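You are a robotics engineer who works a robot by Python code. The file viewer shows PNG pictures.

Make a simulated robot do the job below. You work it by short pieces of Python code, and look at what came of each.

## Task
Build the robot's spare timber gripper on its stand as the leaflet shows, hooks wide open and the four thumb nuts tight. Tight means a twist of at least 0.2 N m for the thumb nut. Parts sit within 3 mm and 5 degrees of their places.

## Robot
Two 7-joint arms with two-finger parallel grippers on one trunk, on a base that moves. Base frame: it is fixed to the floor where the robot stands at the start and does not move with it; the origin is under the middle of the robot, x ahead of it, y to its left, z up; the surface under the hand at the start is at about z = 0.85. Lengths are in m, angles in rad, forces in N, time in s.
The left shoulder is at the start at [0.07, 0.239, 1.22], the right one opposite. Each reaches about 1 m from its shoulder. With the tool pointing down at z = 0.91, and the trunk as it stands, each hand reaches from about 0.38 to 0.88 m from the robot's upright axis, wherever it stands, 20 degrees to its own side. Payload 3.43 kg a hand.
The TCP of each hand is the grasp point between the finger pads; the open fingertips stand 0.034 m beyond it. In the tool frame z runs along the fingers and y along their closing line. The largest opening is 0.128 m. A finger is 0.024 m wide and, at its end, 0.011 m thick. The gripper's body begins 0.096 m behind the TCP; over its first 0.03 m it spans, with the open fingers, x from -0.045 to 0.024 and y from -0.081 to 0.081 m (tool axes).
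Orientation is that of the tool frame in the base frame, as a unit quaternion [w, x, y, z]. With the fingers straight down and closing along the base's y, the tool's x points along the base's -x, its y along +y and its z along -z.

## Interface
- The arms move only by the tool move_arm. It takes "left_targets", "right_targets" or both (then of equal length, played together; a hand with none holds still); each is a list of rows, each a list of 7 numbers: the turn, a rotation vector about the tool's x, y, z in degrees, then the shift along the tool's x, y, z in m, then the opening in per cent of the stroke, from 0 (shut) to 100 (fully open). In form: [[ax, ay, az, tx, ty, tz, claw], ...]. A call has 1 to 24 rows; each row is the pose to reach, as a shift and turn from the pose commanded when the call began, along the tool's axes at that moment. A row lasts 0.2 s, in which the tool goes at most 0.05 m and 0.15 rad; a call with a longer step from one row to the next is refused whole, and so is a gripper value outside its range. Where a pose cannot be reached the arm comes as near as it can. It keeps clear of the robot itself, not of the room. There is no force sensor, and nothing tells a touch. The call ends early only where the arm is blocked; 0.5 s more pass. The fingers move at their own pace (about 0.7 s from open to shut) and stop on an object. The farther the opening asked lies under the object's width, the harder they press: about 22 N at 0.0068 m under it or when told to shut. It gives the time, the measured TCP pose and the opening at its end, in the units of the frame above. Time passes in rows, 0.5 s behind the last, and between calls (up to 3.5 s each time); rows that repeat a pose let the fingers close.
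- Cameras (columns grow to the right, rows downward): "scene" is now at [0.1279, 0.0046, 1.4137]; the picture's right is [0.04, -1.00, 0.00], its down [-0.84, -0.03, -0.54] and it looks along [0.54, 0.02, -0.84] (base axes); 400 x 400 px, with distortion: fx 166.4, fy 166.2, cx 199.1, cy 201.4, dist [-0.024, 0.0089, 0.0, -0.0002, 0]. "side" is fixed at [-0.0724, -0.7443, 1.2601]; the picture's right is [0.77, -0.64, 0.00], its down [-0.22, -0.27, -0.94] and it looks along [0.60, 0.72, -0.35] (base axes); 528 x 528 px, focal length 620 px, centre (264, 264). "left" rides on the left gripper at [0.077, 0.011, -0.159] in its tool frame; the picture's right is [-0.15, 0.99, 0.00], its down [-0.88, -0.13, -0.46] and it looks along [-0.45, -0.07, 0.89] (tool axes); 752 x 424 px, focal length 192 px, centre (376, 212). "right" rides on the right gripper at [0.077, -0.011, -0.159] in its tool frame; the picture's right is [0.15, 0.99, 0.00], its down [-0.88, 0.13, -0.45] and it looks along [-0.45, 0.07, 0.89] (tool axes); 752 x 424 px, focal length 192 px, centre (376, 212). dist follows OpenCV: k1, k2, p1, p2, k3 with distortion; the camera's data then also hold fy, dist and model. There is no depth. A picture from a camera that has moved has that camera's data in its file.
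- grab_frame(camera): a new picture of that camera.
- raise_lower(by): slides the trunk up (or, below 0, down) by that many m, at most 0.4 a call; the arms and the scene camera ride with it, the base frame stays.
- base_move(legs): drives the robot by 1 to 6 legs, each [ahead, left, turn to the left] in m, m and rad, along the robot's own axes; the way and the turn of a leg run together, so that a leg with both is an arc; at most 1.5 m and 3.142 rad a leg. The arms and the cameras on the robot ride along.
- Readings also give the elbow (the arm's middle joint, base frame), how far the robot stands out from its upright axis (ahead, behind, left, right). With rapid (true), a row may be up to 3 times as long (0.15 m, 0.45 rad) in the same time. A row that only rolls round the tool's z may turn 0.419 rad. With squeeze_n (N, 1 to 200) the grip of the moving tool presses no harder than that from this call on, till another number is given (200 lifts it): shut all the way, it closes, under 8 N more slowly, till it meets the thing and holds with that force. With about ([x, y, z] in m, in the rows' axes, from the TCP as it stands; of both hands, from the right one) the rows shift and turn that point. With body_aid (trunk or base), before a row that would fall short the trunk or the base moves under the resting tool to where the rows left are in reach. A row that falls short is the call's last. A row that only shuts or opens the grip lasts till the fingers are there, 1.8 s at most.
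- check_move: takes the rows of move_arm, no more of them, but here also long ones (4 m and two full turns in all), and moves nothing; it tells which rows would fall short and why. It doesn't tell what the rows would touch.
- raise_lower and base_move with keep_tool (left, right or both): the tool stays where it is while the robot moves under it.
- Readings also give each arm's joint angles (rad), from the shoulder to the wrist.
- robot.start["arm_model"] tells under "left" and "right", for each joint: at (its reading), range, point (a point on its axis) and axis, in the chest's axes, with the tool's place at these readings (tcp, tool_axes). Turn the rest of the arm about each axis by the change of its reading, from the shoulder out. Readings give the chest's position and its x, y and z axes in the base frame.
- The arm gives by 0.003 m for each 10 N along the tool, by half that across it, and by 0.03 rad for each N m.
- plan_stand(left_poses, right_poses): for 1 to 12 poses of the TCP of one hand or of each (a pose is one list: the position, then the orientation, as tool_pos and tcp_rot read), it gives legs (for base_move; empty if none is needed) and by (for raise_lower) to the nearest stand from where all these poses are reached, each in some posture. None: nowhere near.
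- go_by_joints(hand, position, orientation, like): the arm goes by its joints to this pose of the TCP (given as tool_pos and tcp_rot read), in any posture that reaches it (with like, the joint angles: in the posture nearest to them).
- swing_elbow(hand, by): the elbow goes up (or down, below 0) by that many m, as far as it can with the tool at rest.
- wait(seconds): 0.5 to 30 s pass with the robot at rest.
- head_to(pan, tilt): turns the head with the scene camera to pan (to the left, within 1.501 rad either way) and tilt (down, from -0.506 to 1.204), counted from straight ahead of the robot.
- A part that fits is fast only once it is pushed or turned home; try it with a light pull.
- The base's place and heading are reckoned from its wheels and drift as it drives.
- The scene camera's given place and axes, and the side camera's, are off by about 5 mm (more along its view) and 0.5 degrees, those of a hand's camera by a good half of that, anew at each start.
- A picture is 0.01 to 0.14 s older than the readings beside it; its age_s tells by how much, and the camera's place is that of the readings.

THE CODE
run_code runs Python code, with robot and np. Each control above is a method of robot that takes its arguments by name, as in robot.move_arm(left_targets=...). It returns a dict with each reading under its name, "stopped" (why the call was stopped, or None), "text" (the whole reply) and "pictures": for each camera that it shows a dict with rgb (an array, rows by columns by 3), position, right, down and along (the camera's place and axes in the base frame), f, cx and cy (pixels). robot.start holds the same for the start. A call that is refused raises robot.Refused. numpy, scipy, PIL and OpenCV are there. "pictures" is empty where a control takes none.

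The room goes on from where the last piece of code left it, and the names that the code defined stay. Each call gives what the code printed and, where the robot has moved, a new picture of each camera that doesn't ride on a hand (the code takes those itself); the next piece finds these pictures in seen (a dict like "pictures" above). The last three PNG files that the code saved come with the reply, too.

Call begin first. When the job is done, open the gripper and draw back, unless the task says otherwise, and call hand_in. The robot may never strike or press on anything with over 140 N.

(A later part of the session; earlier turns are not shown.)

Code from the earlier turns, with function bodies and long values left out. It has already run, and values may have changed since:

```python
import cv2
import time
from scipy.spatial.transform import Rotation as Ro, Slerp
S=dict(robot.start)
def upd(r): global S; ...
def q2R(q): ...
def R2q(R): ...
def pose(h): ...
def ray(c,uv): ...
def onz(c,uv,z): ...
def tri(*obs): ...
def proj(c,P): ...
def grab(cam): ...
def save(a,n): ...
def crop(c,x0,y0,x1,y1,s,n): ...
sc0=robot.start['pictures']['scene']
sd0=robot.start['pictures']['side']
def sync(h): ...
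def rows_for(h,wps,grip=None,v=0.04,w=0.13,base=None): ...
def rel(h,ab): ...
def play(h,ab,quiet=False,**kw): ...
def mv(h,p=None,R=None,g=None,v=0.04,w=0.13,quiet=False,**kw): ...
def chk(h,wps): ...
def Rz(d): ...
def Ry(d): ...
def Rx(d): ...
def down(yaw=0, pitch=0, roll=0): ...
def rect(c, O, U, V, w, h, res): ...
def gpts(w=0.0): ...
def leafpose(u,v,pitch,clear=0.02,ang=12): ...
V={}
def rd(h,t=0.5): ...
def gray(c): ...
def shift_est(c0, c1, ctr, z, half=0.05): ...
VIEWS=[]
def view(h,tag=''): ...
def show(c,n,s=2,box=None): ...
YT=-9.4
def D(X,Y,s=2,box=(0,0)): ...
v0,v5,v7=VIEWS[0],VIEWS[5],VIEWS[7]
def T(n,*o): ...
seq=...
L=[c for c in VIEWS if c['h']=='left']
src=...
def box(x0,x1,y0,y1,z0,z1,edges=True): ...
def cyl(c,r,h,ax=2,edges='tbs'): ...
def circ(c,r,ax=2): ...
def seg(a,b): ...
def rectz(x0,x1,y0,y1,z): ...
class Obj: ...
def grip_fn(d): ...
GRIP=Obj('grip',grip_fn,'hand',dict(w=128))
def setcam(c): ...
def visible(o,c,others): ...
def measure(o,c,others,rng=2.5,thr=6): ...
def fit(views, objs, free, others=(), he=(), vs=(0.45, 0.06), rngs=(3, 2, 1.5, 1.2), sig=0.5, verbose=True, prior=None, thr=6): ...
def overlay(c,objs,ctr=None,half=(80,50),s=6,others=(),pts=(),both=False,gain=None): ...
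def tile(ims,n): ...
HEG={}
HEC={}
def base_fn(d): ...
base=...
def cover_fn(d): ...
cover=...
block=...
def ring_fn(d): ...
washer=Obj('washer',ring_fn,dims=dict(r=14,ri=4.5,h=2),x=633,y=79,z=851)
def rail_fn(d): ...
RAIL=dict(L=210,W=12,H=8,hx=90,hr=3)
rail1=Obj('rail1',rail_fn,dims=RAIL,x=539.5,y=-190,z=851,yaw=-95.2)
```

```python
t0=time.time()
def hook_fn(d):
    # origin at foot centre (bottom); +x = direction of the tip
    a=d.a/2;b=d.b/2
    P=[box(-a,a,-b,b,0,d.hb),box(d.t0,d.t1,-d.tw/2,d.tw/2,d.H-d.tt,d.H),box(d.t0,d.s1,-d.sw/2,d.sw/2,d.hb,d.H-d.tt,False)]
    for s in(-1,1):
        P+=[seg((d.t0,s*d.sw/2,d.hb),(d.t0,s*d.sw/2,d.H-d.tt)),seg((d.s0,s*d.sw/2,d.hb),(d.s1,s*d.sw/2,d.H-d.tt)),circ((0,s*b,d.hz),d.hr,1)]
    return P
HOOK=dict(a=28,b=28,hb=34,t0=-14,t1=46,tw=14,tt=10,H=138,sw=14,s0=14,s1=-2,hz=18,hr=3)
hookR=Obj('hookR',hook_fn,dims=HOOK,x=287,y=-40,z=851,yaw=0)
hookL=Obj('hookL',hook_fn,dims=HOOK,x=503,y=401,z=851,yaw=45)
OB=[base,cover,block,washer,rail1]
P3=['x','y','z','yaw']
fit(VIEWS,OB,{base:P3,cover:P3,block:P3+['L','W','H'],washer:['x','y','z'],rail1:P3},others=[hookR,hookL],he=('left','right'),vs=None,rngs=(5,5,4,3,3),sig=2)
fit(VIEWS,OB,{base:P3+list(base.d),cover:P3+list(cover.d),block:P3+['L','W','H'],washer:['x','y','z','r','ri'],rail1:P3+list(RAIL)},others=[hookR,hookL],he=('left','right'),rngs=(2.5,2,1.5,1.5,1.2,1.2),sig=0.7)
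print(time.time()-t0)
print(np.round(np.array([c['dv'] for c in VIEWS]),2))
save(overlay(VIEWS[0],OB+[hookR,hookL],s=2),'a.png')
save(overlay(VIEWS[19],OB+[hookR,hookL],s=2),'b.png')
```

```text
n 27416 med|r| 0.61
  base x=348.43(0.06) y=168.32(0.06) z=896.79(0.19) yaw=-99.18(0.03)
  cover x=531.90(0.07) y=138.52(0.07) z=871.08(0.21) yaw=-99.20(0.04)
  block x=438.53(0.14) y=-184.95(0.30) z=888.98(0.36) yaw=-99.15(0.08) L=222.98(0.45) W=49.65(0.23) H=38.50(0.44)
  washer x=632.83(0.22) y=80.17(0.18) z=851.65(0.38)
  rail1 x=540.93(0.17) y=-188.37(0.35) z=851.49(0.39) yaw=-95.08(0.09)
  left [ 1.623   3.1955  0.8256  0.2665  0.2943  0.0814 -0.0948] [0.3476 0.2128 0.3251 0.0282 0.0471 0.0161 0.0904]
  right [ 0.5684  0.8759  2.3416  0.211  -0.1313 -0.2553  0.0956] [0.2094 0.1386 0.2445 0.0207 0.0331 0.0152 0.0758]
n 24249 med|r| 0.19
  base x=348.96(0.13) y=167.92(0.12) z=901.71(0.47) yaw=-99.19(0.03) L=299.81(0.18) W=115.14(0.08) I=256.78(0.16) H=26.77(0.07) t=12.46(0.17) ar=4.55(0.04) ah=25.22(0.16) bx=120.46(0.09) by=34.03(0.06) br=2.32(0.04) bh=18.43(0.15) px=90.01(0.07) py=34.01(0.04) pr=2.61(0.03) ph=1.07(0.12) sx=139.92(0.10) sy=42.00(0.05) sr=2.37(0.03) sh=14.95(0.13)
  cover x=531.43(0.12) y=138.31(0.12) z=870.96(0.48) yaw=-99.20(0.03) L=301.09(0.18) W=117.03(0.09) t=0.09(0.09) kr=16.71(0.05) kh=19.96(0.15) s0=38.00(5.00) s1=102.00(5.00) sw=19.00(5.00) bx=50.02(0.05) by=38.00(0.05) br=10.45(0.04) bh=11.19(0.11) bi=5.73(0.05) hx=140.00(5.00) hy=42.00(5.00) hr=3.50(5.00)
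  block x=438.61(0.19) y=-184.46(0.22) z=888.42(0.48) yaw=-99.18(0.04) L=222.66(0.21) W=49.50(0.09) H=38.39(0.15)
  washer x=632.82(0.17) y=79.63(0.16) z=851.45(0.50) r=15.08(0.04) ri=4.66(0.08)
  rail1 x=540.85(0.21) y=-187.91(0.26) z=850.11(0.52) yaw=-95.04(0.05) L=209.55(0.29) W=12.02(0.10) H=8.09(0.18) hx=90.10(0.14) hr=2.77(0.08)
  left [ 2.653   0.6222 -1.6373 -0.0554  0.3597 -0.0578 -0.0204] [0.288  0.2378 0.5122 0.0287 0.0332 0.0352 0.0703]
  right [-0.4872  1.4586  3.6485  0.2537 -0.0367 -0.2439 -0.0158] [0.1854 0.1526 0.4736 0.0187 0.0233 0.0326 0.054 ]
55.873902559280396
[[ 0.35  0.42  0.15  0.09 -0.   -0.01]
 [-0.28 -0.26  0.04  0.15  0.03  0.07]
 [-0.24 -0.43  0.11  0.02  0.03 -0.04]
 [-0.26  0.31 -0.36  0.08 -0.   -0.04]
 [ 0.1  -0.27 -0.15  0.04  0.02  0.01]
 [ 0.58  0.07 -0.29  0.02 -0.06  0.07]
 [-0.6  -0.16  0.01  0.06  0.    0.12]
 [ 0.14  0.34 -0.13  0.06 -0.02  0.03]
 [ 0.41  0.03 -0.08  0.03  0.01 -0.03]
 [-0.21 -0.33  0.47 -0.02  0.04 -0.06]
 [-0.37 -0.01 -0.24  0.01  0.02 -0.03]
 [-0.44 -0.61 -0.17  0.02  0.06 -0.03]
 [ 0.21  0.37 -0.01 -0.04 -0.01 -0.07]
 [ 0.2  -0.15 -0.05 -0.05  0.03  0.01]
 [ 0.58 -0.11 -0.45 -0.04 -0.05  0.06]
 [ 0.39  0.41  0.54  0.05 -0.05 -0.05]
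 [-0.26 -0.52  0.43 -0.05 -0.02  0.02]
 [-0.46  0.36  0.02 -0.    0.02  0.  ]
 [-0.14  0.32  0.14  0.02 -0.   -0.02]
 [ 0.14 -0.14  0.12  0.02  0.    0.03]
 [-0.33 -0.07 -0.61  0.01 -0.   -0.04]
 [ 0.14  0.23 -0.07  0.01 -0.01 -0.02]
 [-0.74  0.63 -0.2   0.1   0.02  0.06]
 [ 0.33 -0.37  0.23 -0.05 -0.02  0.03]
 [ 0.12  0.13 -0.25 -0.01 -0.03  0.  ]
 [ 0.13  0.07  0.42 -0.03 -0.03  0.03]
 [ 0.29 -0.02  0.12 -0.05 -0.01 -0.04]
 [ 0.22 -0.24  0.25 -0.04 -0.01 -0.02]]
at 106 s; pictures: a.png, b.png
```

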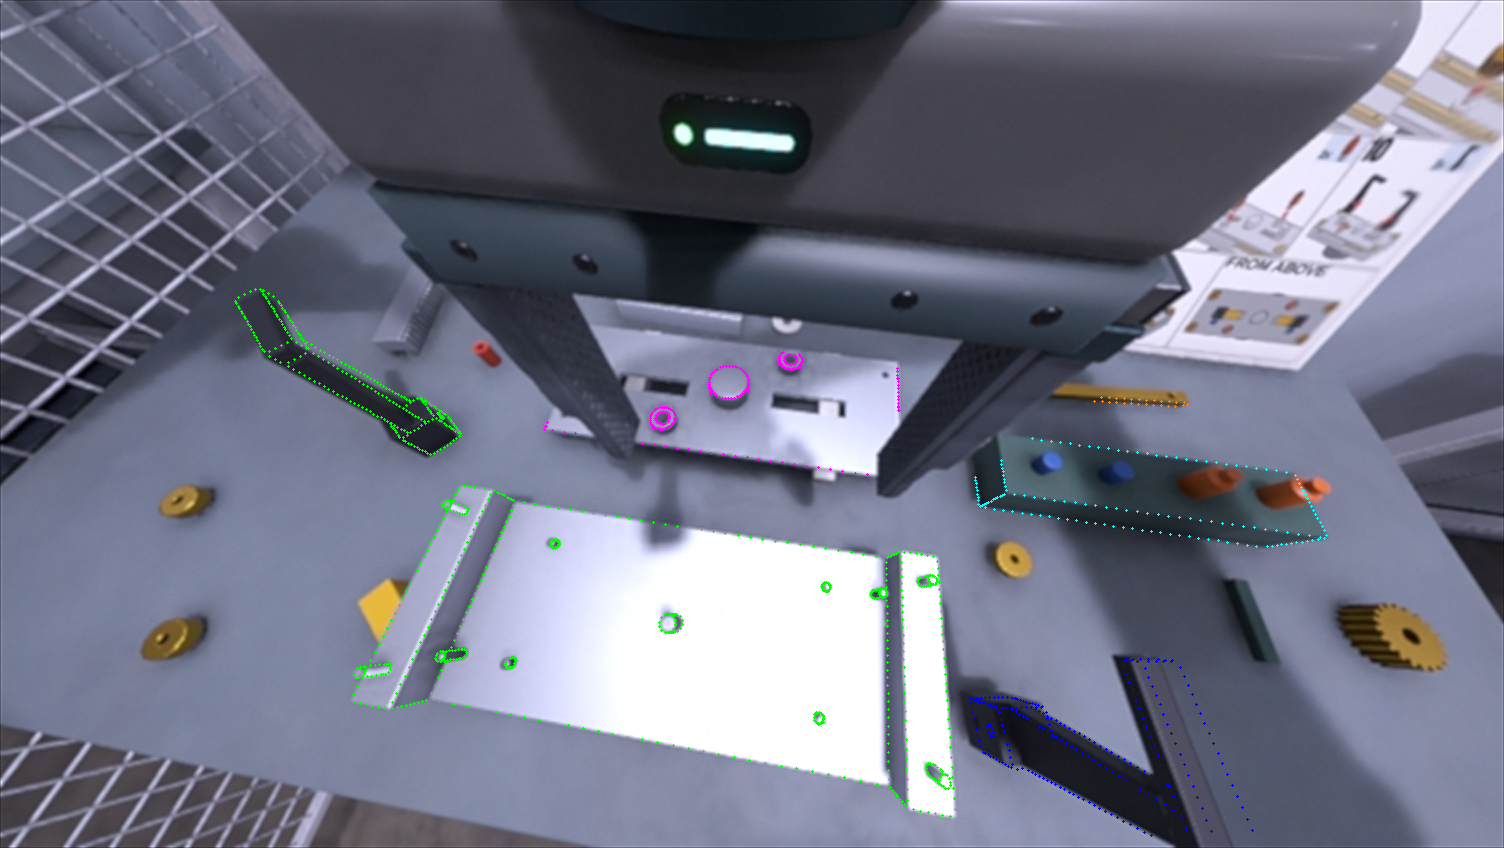

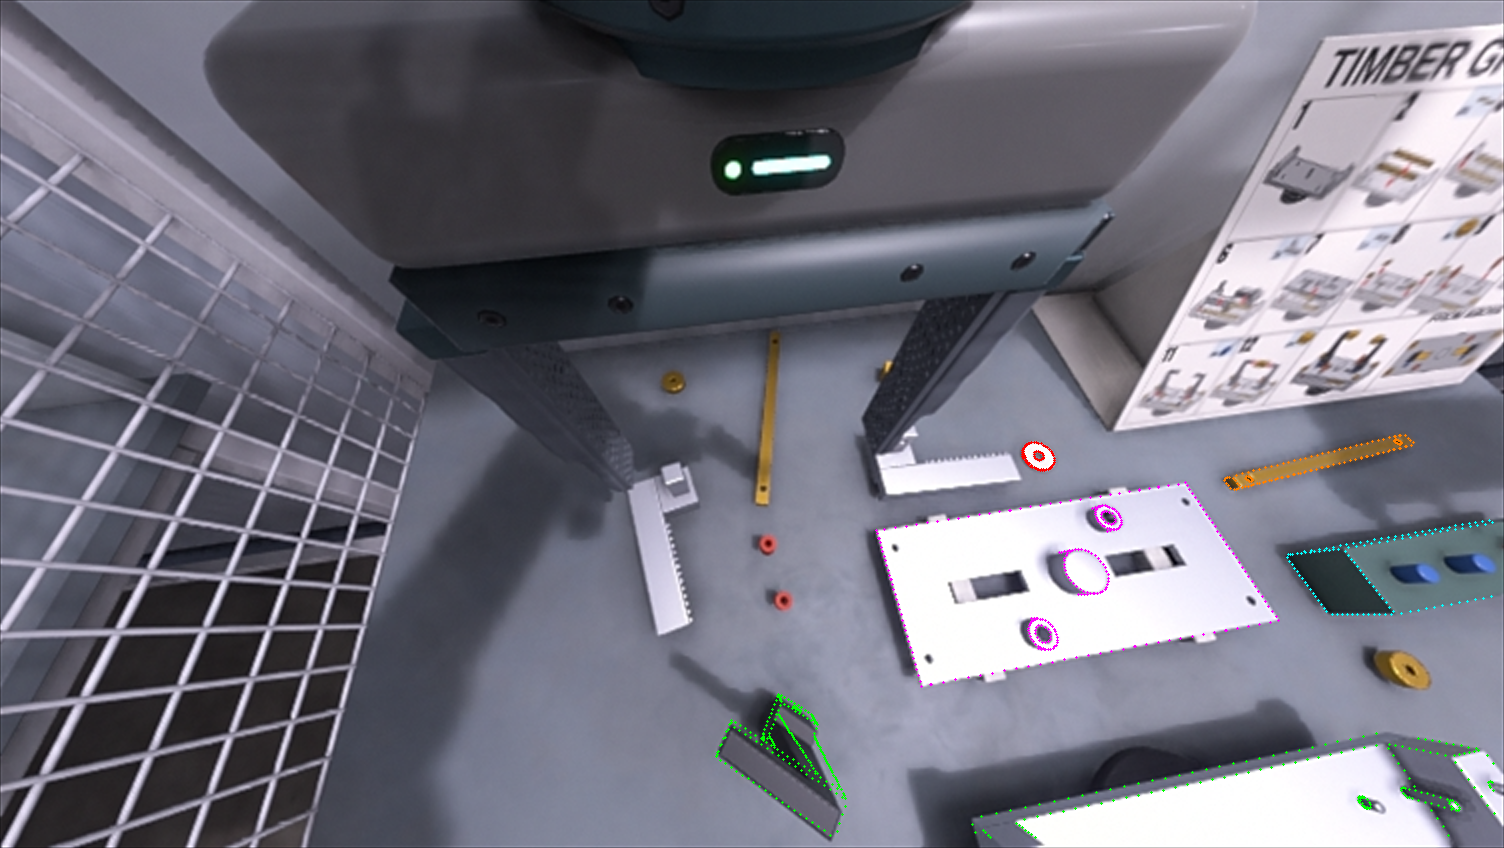

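```python
def cover_fn(d):
    L,W=d.L/2,d.W/2
    P=[box(-L,L,-W,W,-d.t,0,False),cyl((0,0,0),d.kr,d.kh)]+rectz(-L,L,-W,W,0)
    for a in(-1,1):
        P+=rectz(a*d.s0,a*d.s1,-d.sw/2,d.sw/2,0)+[cyl((a*d.bx,a*d.by,0),d.br,d.bh),circ((a*d.bx,a*d.by,d.bh),d.bi)]
        for b in(-1,1): P+=[circ((a*d.hx,b*d.hy,0),d.hr)]
    return P
cover.fn=cover_fn;cover.ns={};cover.d['t']=6
base.d['ph']=6;base.d['pr']=2.3;base.d['t']=10
sd0['cx']=263.5;sd0['cy']=263.5
setcam(sd0)
fit([sd0],OB,{},others=[hookR,hookL],rngs=(6,4,3,2,1.5))
hookR.p.update(x=284,y=-36)
fit(VIEWS+[sd0],[hookR,hookL],{hookR:['x','y','yaw'],hookL:['x','y','yaw']},others=OB,vs=None,rngs=(4,3,2))
fit(VIEWS+[sd0],[hookR,hookL],{hookR:['x','y','yaw']+list(HOOK),hookL:['x','y','yaw']},others=OB,vs=None,rngs=(3,2,1.5,1.2))
fit(VIEWS+[sd0],OB,{base:P3+[k for k in base.d if k not in('ph',)],cover:P3+[k for k in cover.d if k!='t'],block:P3+['L','W','H'],washer:['x','y','z','r','ri'],rail1:P3+list(RAIL)},others=[hookR,hookL],he=('left','right'),rngs=(1.5,1.2,1.2),sig=0.7)
print(sd0['dv'])
save(overlay(sd0,[base,hookR,cover],(125,280),(90,80),5,both=True),'a.png')
save(overlay(VIEWS[18],[base],base.W((0,0,0)),(150,80),5),'b.png')
save(overlay(sd0,[cover,hookL,washer],(205,240),(100,70),7),'c.png')
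```

```text
n 1334 med|r| 0.26
n 4951 med|r| 0.81
  hookR x=286.43(0.05) y=-35.49(0.04) yaw=-0.47(0.10)
  hookL x=501.91(0.03) y=402.47(0.03) yaw=42.97(0.09)
n 6552 med|r| 0.22
  hookR x=289.54(0.04) y=-34.77(0.03) yaw=-1.80(0.07) a=28.49(0.09) b=29.16(0.06) hb=37.56(0.09) t0=-14.11(0.05) t1=44.78(0.07) tw=11.62(0.04) tt=8.53(0.06) H=135.73(0.03) sw=11.08(0.05) s0=14.85(0.08) s1=-0.19(0.09) hz=17.33(0.28) hr=1.48(0.19)
  hookL x=501.20(0.03) y=403.57(0.04) yaw=42.00(0.07)
n 27684 med|r| 0.19
  base x=348.97(0.13) y=167.87(0.12) z=902.09(0.47) yaw=-99.19(0.03) L=299.64(0.18) W=115.03(0.08) I=256.37(0.16) H=26.60(0.07) t=12.72(0.14) ar=4.59(0.04) ah=24.92(0.16) bx=120.33(0.09) by=33.95(0.05) br=2.40(0.04) bh=18.31(0.14) px=90.06(0.07) py=34.03(0.04) pr=2.67(0.03) sx=139.45(0.09) sy=42.01(0.04) sr=2.28(0.03) sh=15.83(0.11)
  cover x=531.39(0.12) y=138.32(0.12) z=871.23(0.47) yaw=-99.19(0.03) L=300.94(0.18) W=116.99(0.10) kr=16.66(0.04) kh=19.72(0.13) s0=38.56(0.08) s1=103.61(0.13) sw=16.96(0.07) bx=50.01(0.05) by=37.98(0.04) br=10.49(0.03) bh=11.17(0.09) bi=5.73(0.05) hx=138.95(0.10) hy=41.92(0.07) hr=2.75(0.05)
  block x=438.61(0.19) y=-184.36(0.21) z=888.66(0.48) yaw=-99.19(0.04) L=222.58(0.20) W=49.45(0.09) H=38.47(0.13)
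  washer x=632.74(0.17) y=79.62(0.16) z=851.60(0.49) r=15.07(0.04) ri=4.66(0.08)
  rail1 x=540.80(0.20) y=-187.73(0.24) z=850.20(0.51) yaw=-95.04(0.05) L=209.35(0.28) W=12.00(0.09) H=8.33(0.15) hx=90.03(0.13) hr=2.78(0.08)
  left [ 2.9555  0.7576 -1.7836 -0.0346  0.3273 -0.0521  0.0441] [0.282  0.2347 0.5081 0.0282 0.0324 0.035  0.0688]
  right [-0.4781  1.4435  3.5842  0.2536 -0.0386 -0.2497  0.0062] [0.1821 0.1517 0.4711 0.0186 0.0228 0.0324 0.0531]
[ 3.6703  4.6391 -0.1953  0.255   0.1336 -0.0936]
at 106 s; pictures: a.png, b.png, c.png
```

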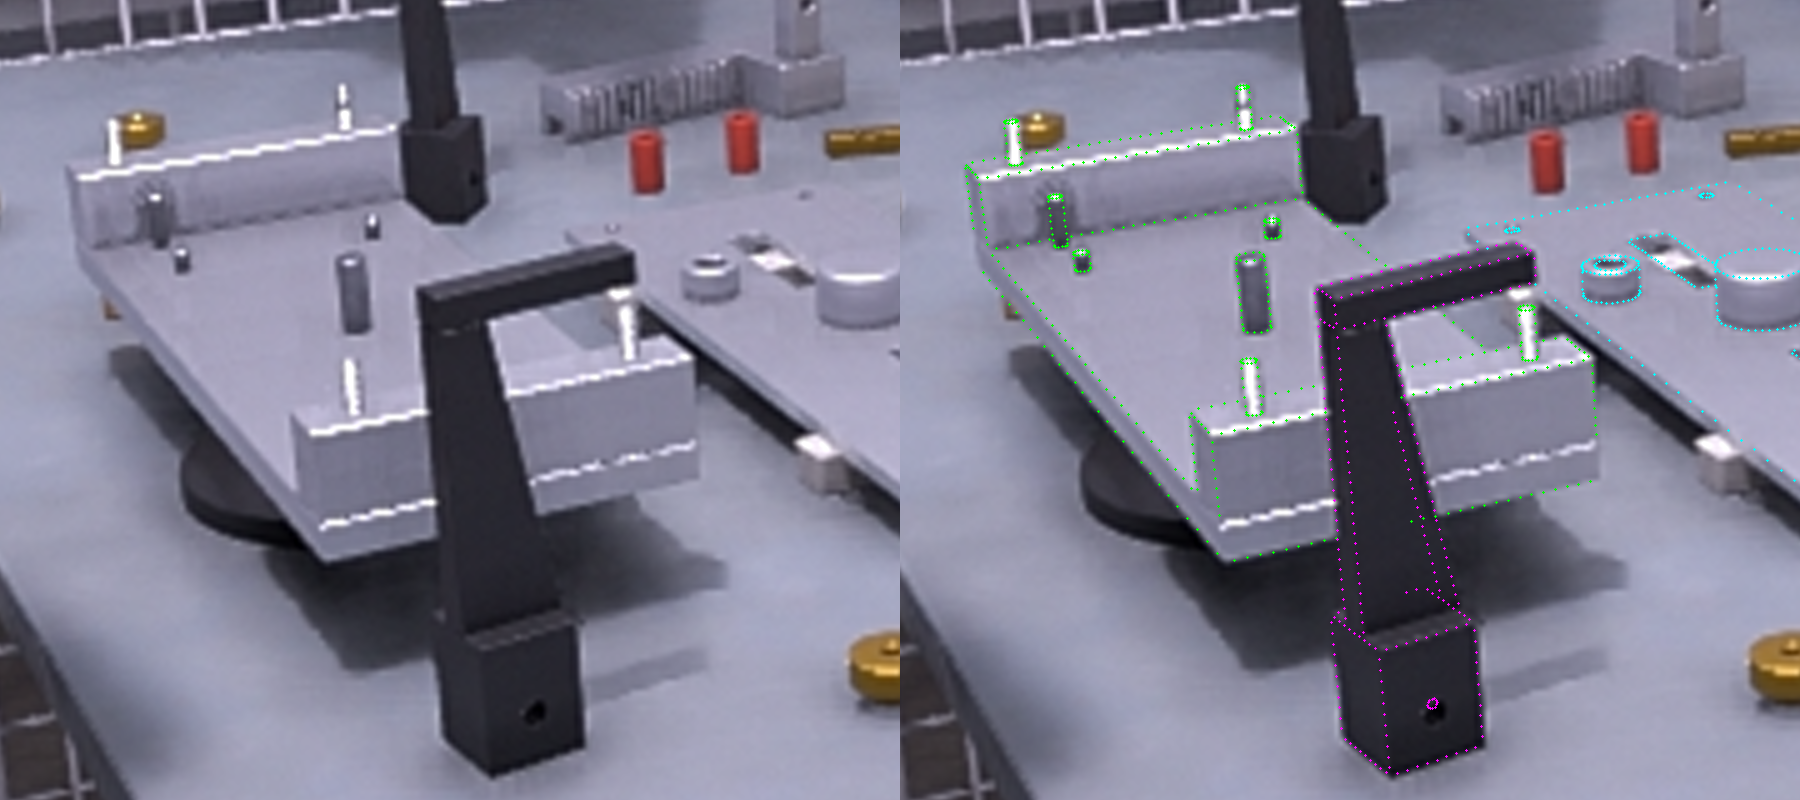

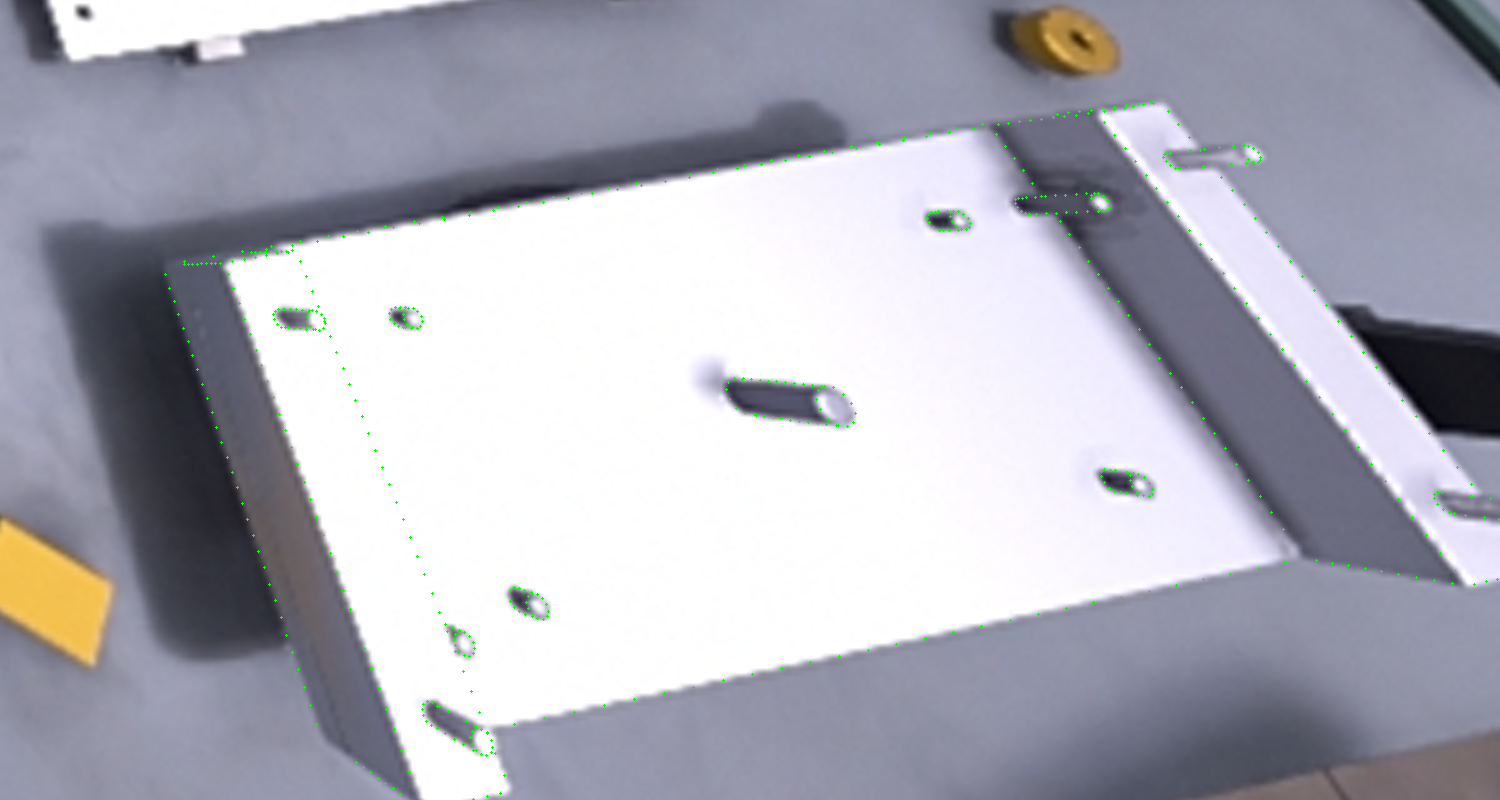

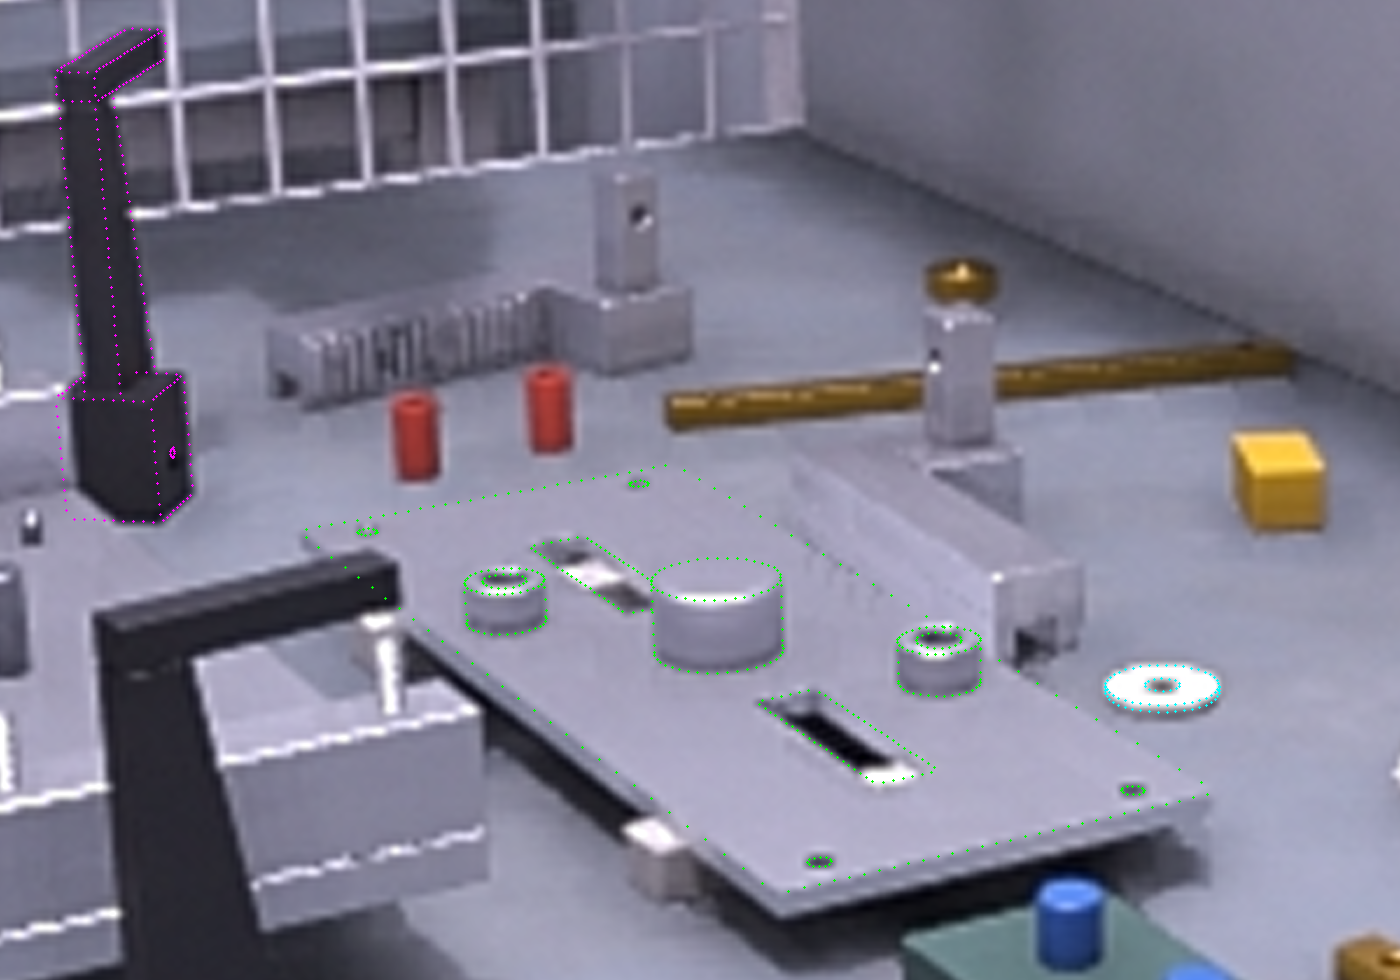

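```python
def ortho(c,cx,cy,z,half=80,s=5,yaw=0,grid=10,gain=None,hy=None):
    # up = direction yaw; mm units
    hy=hy or half
    F=np.array([np.cos(np.radians(yaw)),np.sin(np.radians(yaw)),0]);Lf=np.array([-F[1],F[0],0])
    O=np.array([cx,cy,z])/1000+(hy*F+half*Lf)/1000
    im=rect(c,O,-Lf,-F,2*half/1000+1e-9,2*hy/1000+1e-9,0.001/s).copy()
    if gain: im=(255*(im/255.)**gain).astype(np.uint8)
    if grid:
        for a in range(-(half//grid)*grid,half+1,grid):
            for b in range(-(hy//grid)*grid,hy+1,grid):
                cv2.circle(im,(int((half+a)*s),int((hy+b)*s)),2 if (a==0 and b==0) else 1,(255,0,0),-1)
    return im
save(tile([ortho(VIEWS[19],690,450,875,90,4),ortho(VIEWS[19],680,200,875,90,4),ortho(VIEWS[20],690,450,875,90,4),ortho(VIEWS[21],680,200,875,90,4)],2),'a.png')
save(tile([overlay(VIEWS[i],[],p,(70,50),5) for i,p in((20,(.69,.45,.87)),(21,(.68,.2,.87)),(22,(.68,.2,.87)),(5,(.68,.22,.87)),(23,(.69,.45,.87)),(22,(.69,.45,.87)))],2),'b.png')
save(tile([overlay(VIEWS[i],[],p,(25,20),8) for i,p in((20,(.77,.18,.86)),(21,(.77,.18,.86)),(22,(.77,.18,.86)),(5,(.77,.18,.86)),(18,(.37,.37,.86)),(24,(.37,.37,.86)),(25,(.37,.37,.86)),(26,(.37,.37,.86)),(27,(.37,.37,.86)),(23,(.37,.37,.86)),(3,(.37,.37,.86)),(7,(.37,.37,.86)))],4),'c.png')
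```

```text
at 106 s; pictures: a.png, b.png, c.png
```

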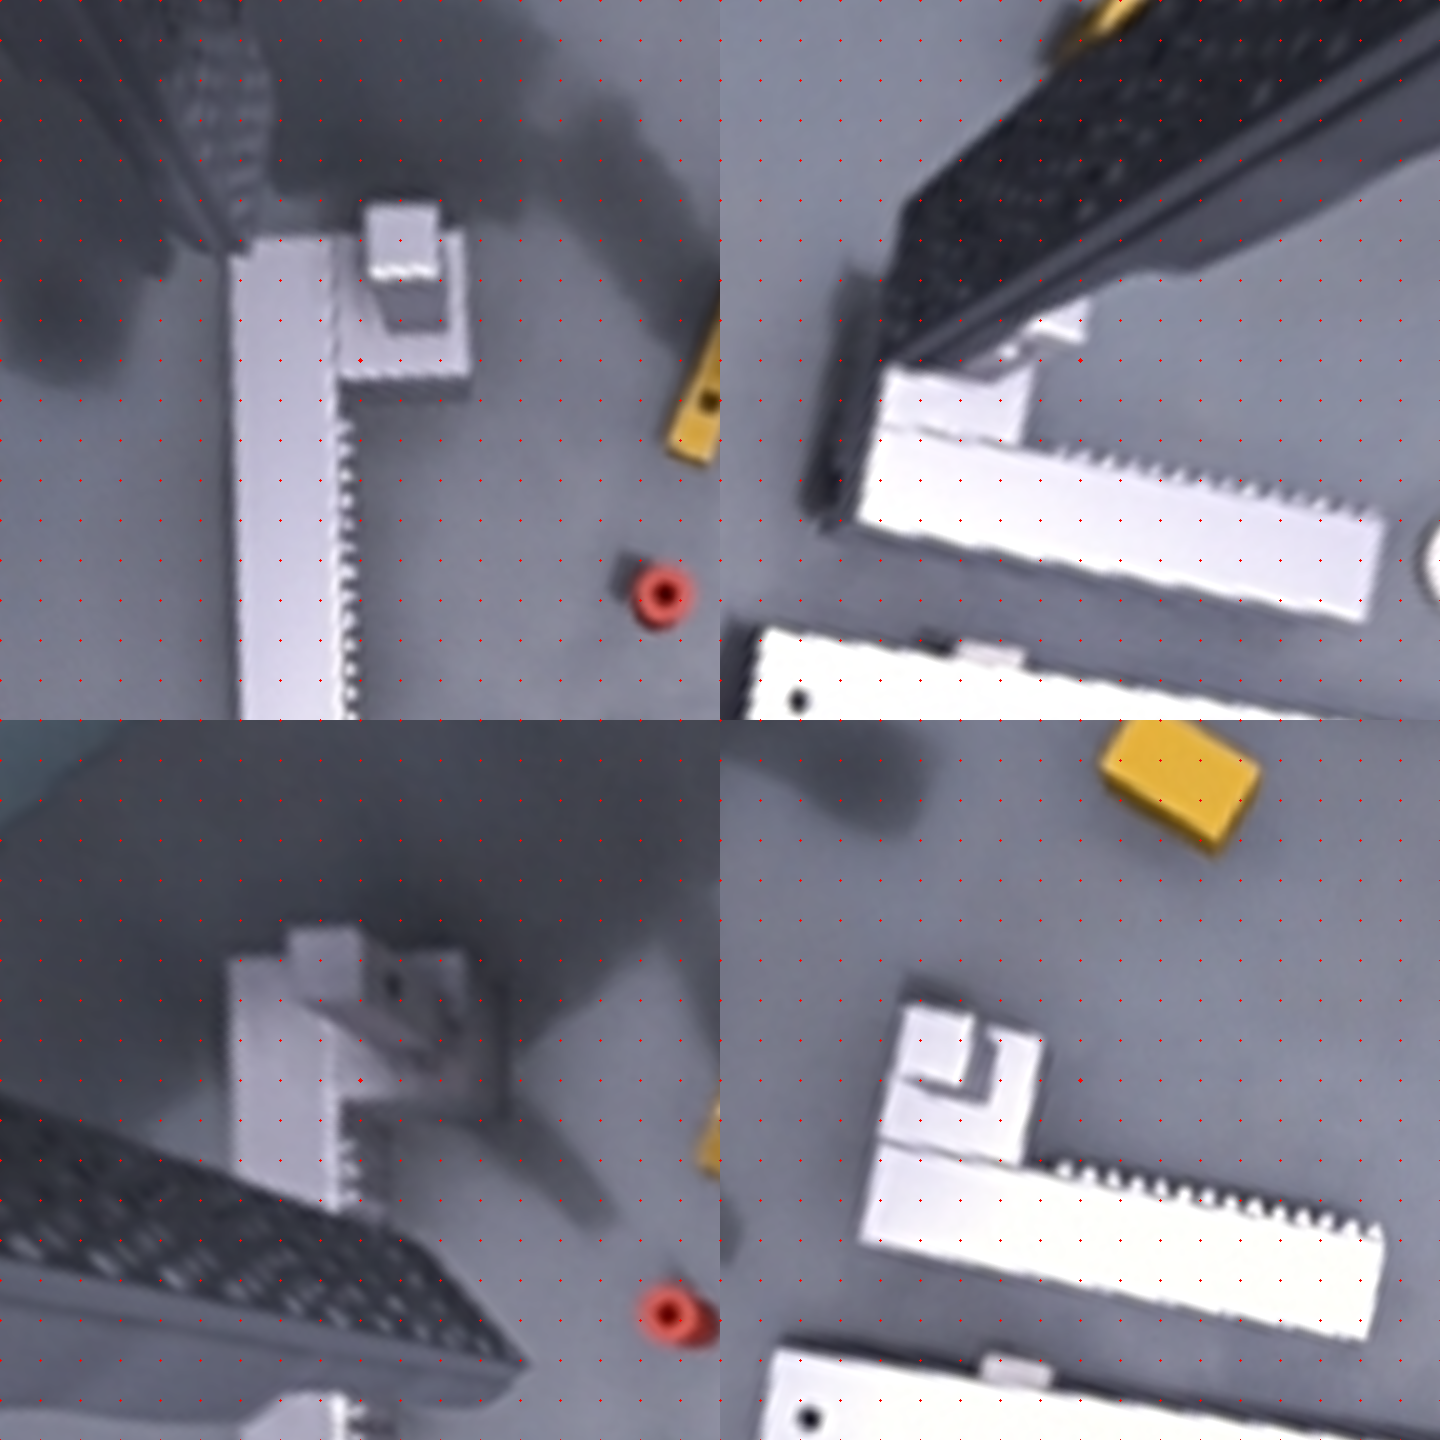

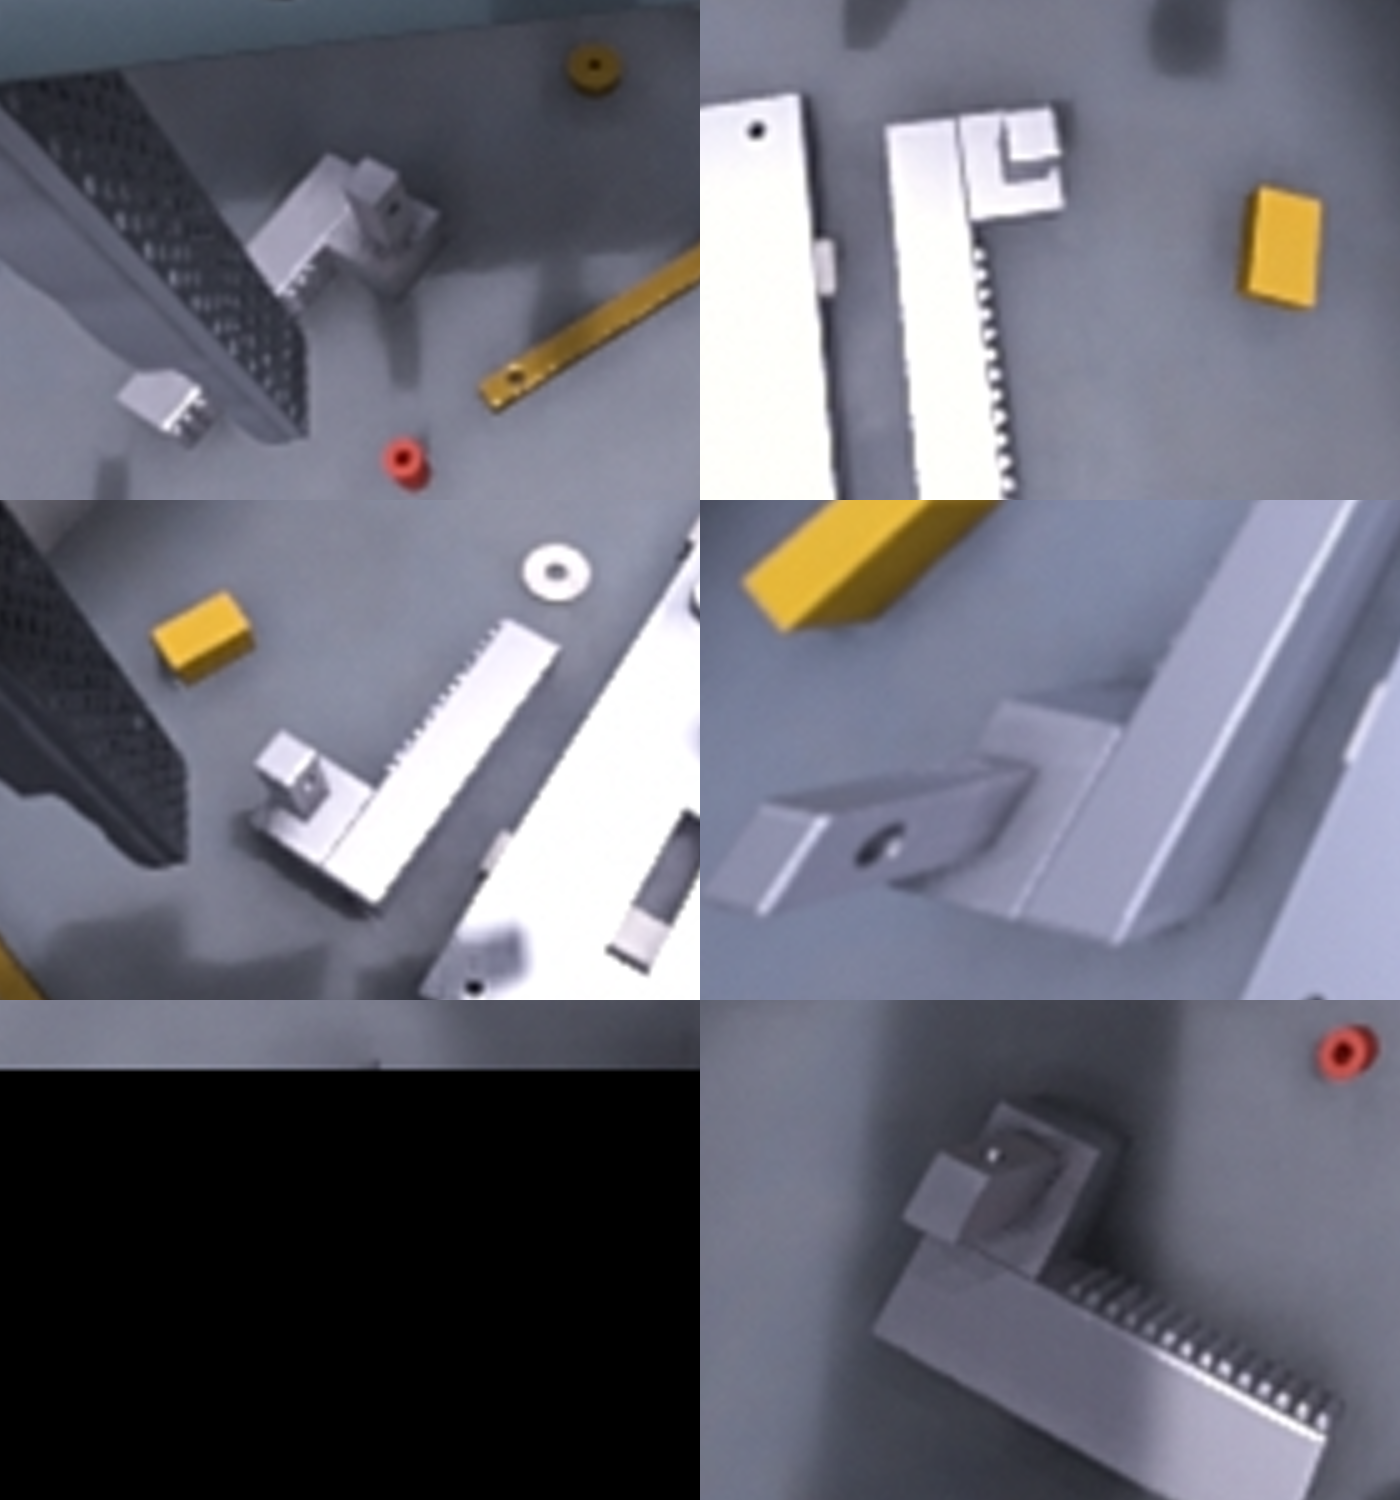

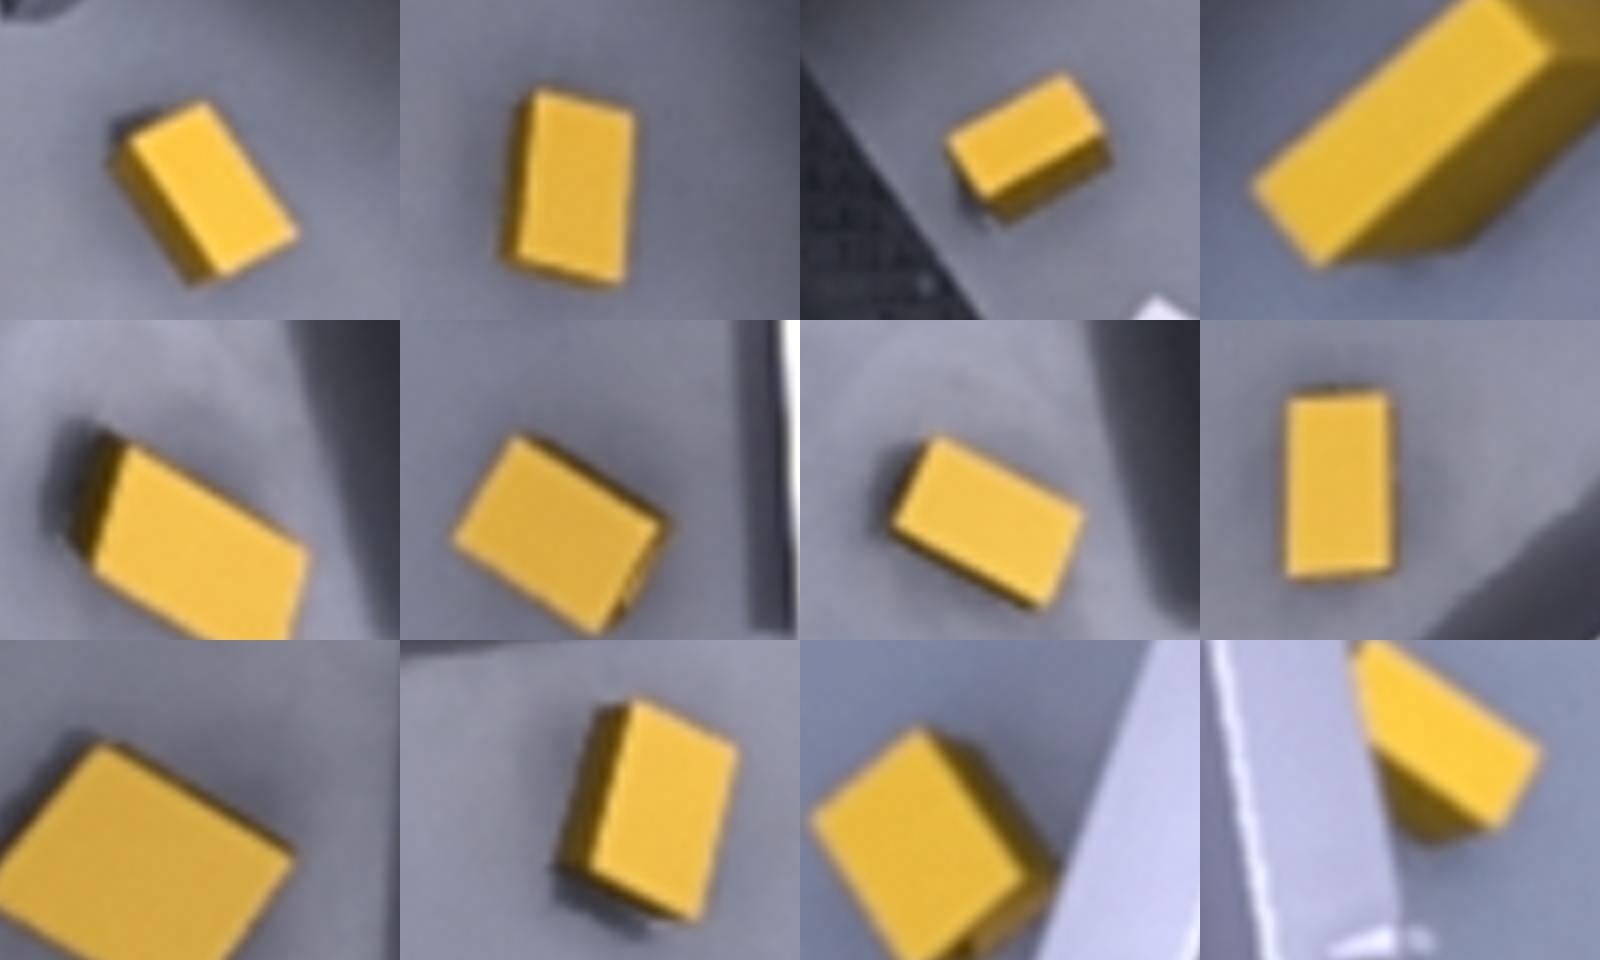

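```python
ZT=850.2
def rack_fn(d):
    p=d.pw/2
    return [box(d.x0,d.x1,d.y0,d.y1,0,d.H),box(d.x0,d.bx,d.y1,d.by,0,d.H),box(-p,p,-p,p,d.H,d.PH),box(28,d.x1,d.y1,d.y1+4,0,d.H,False),circ((0,p,d.hz),d.hr,1),circ((0,-p,d.hz),d.hr,1)]
RACK=dict(x0=-18,x1=112,y0=-47,y1=-22.5,H=25,bx=18,by=11,pw=16,PH=62,hz=48,hr=3)
rackA=Obj('rackA',rack_fn,dims=RACK,x=684,y=228,z=ZT,yaw=-101.5)
rackB=Obj('rackB',rack_fn,dims=RACK,x=704,y=437,z=ZT,yaw=181.5)
NUT=dict(r=14,ri=2.7,h=10)
nuts=[Obj('nut%d'%i,ring_fn,dims=NUT,x=x,y=y,z=ZT) for i,(x,y) in enumerate(((387,-79),(444,590),(344,533),(838,420)))]
RED=dict(r=7,ri=2.7,h=24)
reds=[Obj('red%d'%i,ring_fn,dims=RED,x=x,y=y,z=ZT) for i,(x,y) in enumerate(((585,374),(631.5,373.5)))]
pinion=Obj('pinion',lambda d:[cyl((0,0,0),d.r,d.h,2,''),circ((0,0,d.h),d.ri),circ((0,0,d.h),d.r)],dims=dict(r=21,ri=5,h=20),x=331,y=-332,z=ZT)
PAD=dict(L=34,W=20,H=17)
pad_fn=lambda d:[box(-d.L/2,d.L/2,-d.W/2,d.W/2,0,d.H)]
padF=Obj('padF',pad_fn,dims=PAD,x=768,y=175,z=ZT,yaw=-123)
padN=Obj('padN',pad_fn,dims=PAD,x=369,y=370,z=ZT,yaw=-132)
rail2=Obj('rail2',rail_fn,dims=RAIL,x=765,y=327,z=ZT,yaw=-23)
BLUE=dict(r=6,h=15)
blues=[Obj('blue%d'%i,lambda d:[cyl((0,0,0),d.r,d.h)],dims=BLUE,x=x,y=y,z=888.6) for i,(x,y) in enumerate(((451.5,-102.6),(443,-152.8)))]
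ORG=dict(r=9,h=24,r2=5,h2=7)
orgs=[Obj('org%d'%i,lambda d:[cyl((0,0,0),d.r,d.h),cyl((0,0,d.h),d.r2,d.h2,2,'ts')],dims=ORG,x=x,y=y,z=888.6) for i,(x,y) in enumerate(((433.5,-213),(424.5,-267)))]
print(onz(VIEWS[19],D(763,489),0.858),onz(VIEWS[19],D(775,342),0.858),onz(VIEWS[19],D(674,380),0.860),onz(VIEWS[25],D(625,635),0.867),onz(VIEWS[24],D(625,635),0.867),onz(VIEWS[18],D(896,740),0.867))
a,b=onz(VIEWS[19],D(763,489),0.858),onz(VIEWS[19],D(775,342),0.858)
rail2.p.update(x=(a+b)[0]*500,y=(a+b)[1]*500,yaw=np.degrees(np.arctan2((b-a)[1],(b-a)[0])))
a=onz(VIEWS[19],D(674,380),0.860);nuts[3].p.update(x=a[0]*1000,y=a[1]*1000)
a=onz(VIEWS[18],D(896,740),0.867);padN.p.update(x=a[0]*1000,y=a[1]*1000)
NEW=[rackA,rackB,pinion,padF,padN,rail2]+nuts+reds+blues+orgs
WORLD=OB+[hookR,hookL]+NEW
XY=['x','y'];XYY=['x','y','yaw']
AV=VIEWS+[sd0]
for grp,ks in(([rackA,rackB],XYY),([pinion],XY),([padF,padN],XYY),([rail2],XYY),(nuts,XY),(reds,XY),(blues,XY),(orgs,XY)):
    fit(AV,grp,{o:ks for o in grp},others=WORLD,vs=None,rngs=(3,2.5,2),verbose=False)
    fit(AV,grp,{o:ks+(list(o.d) if o is not rail2 else []) for o in grp},others=WORLD,vs=None,rngs=(2,1.5,1.2,1.2))
save(overlay(VIEWS[19],WORLD,s=2),'a.png')
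save(overlay(sd0,WORLD,(310,365),(110,90),7),'b.png')
save(overlay(sd0,WORLD,(205,230),(100,60),8),'c.png')
```

```text
[0.6836 0.3605 0.858 ] [0.8489 0.2905 0.858 ] [0.8316 0.4156 0.86  ] [0.3601 0.5447 0.867 ] [0.3599 0.3762 0.867 ] [0.36   0.3771 0.867 ]
n 4775 med|r| 0.23
  rackA x=682.44(0.06) y=229.04(0.05) yaw=-101.03(0.05) x0=-17.79(0.08) x1=111.62(0.08) y0=-47.25(0.08) y1=-21.81(0.08) H=24.49(0.05) bx=18.08(0.08) by=11.76(0.10) pw=15.30(0.07) PH=63.96(0.10) hz=48.46(0.21) hr=2.47(0.15)
  rackB x=704.17(0.07) y=435.35(0.07) yaw=181.48(0.06)
n 536 med|r| 0.31
  pinion x=334.04(0.07) y=-330.17(0.10) r=20.04(0.07) ri=4.37(0.08) h=18.81(0.08)
n 1402 med|r| 0.16
  padF x=760.33(0.08) y=175.02(0.06) yaw=-122.65(0.27) L=35.29(0.08) W=21.61(0.07) H=18.65(0.08)
  padN x=360.25(0.05) y=376.29(0.05) yaw=-134.80(0.19)
n 1119 med|r| 0.18
  rail2 x=767.18(0.09) y=325.39(0.05) yaw=-23.00(0.04)
n 2845 med|r| 0.39
  nut0 x=388.41(0.04) y=-78.79(0.06) r=12.72(0.03) ri=2.49(0.06) h=11.11(0.07)
  nut1 x=443.21(0.11) y=587.56(0.16)
  nut2 x=343.95(0.07) y=528.37(0.11)
  nut3 x=831.29(0.14) y=417.20(0.11)
n 1443 med|r| 0.15
  red0 x=584.77(0.05) y=375.99(0.06) r=6.74(0.03) ri=2.83(0.06) h=23.10(0.08)
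  red1 x=631.82(0.06) y=373.60(0.06)
n 1383 med|r| 0.26
  blue0 x=452.05(0.05) y=-102.18(0.07) r=6.44(0.03) h=14.85(0.07)
  blue1 x=443.99(0.06) y=-151.55(0.07)
n 2291 med|r| 0.27
  org0 x=434.51(0.04) y=-210.76(0.05) r=8.60(0.03) h=22.14(0.06) r2=4.99(0.04) h2=8.38(0.08)
  org1 x=425.72(0.04) y=-265.00(0.06)
at 106 s; pictures: a.png, b.png, c.png
```

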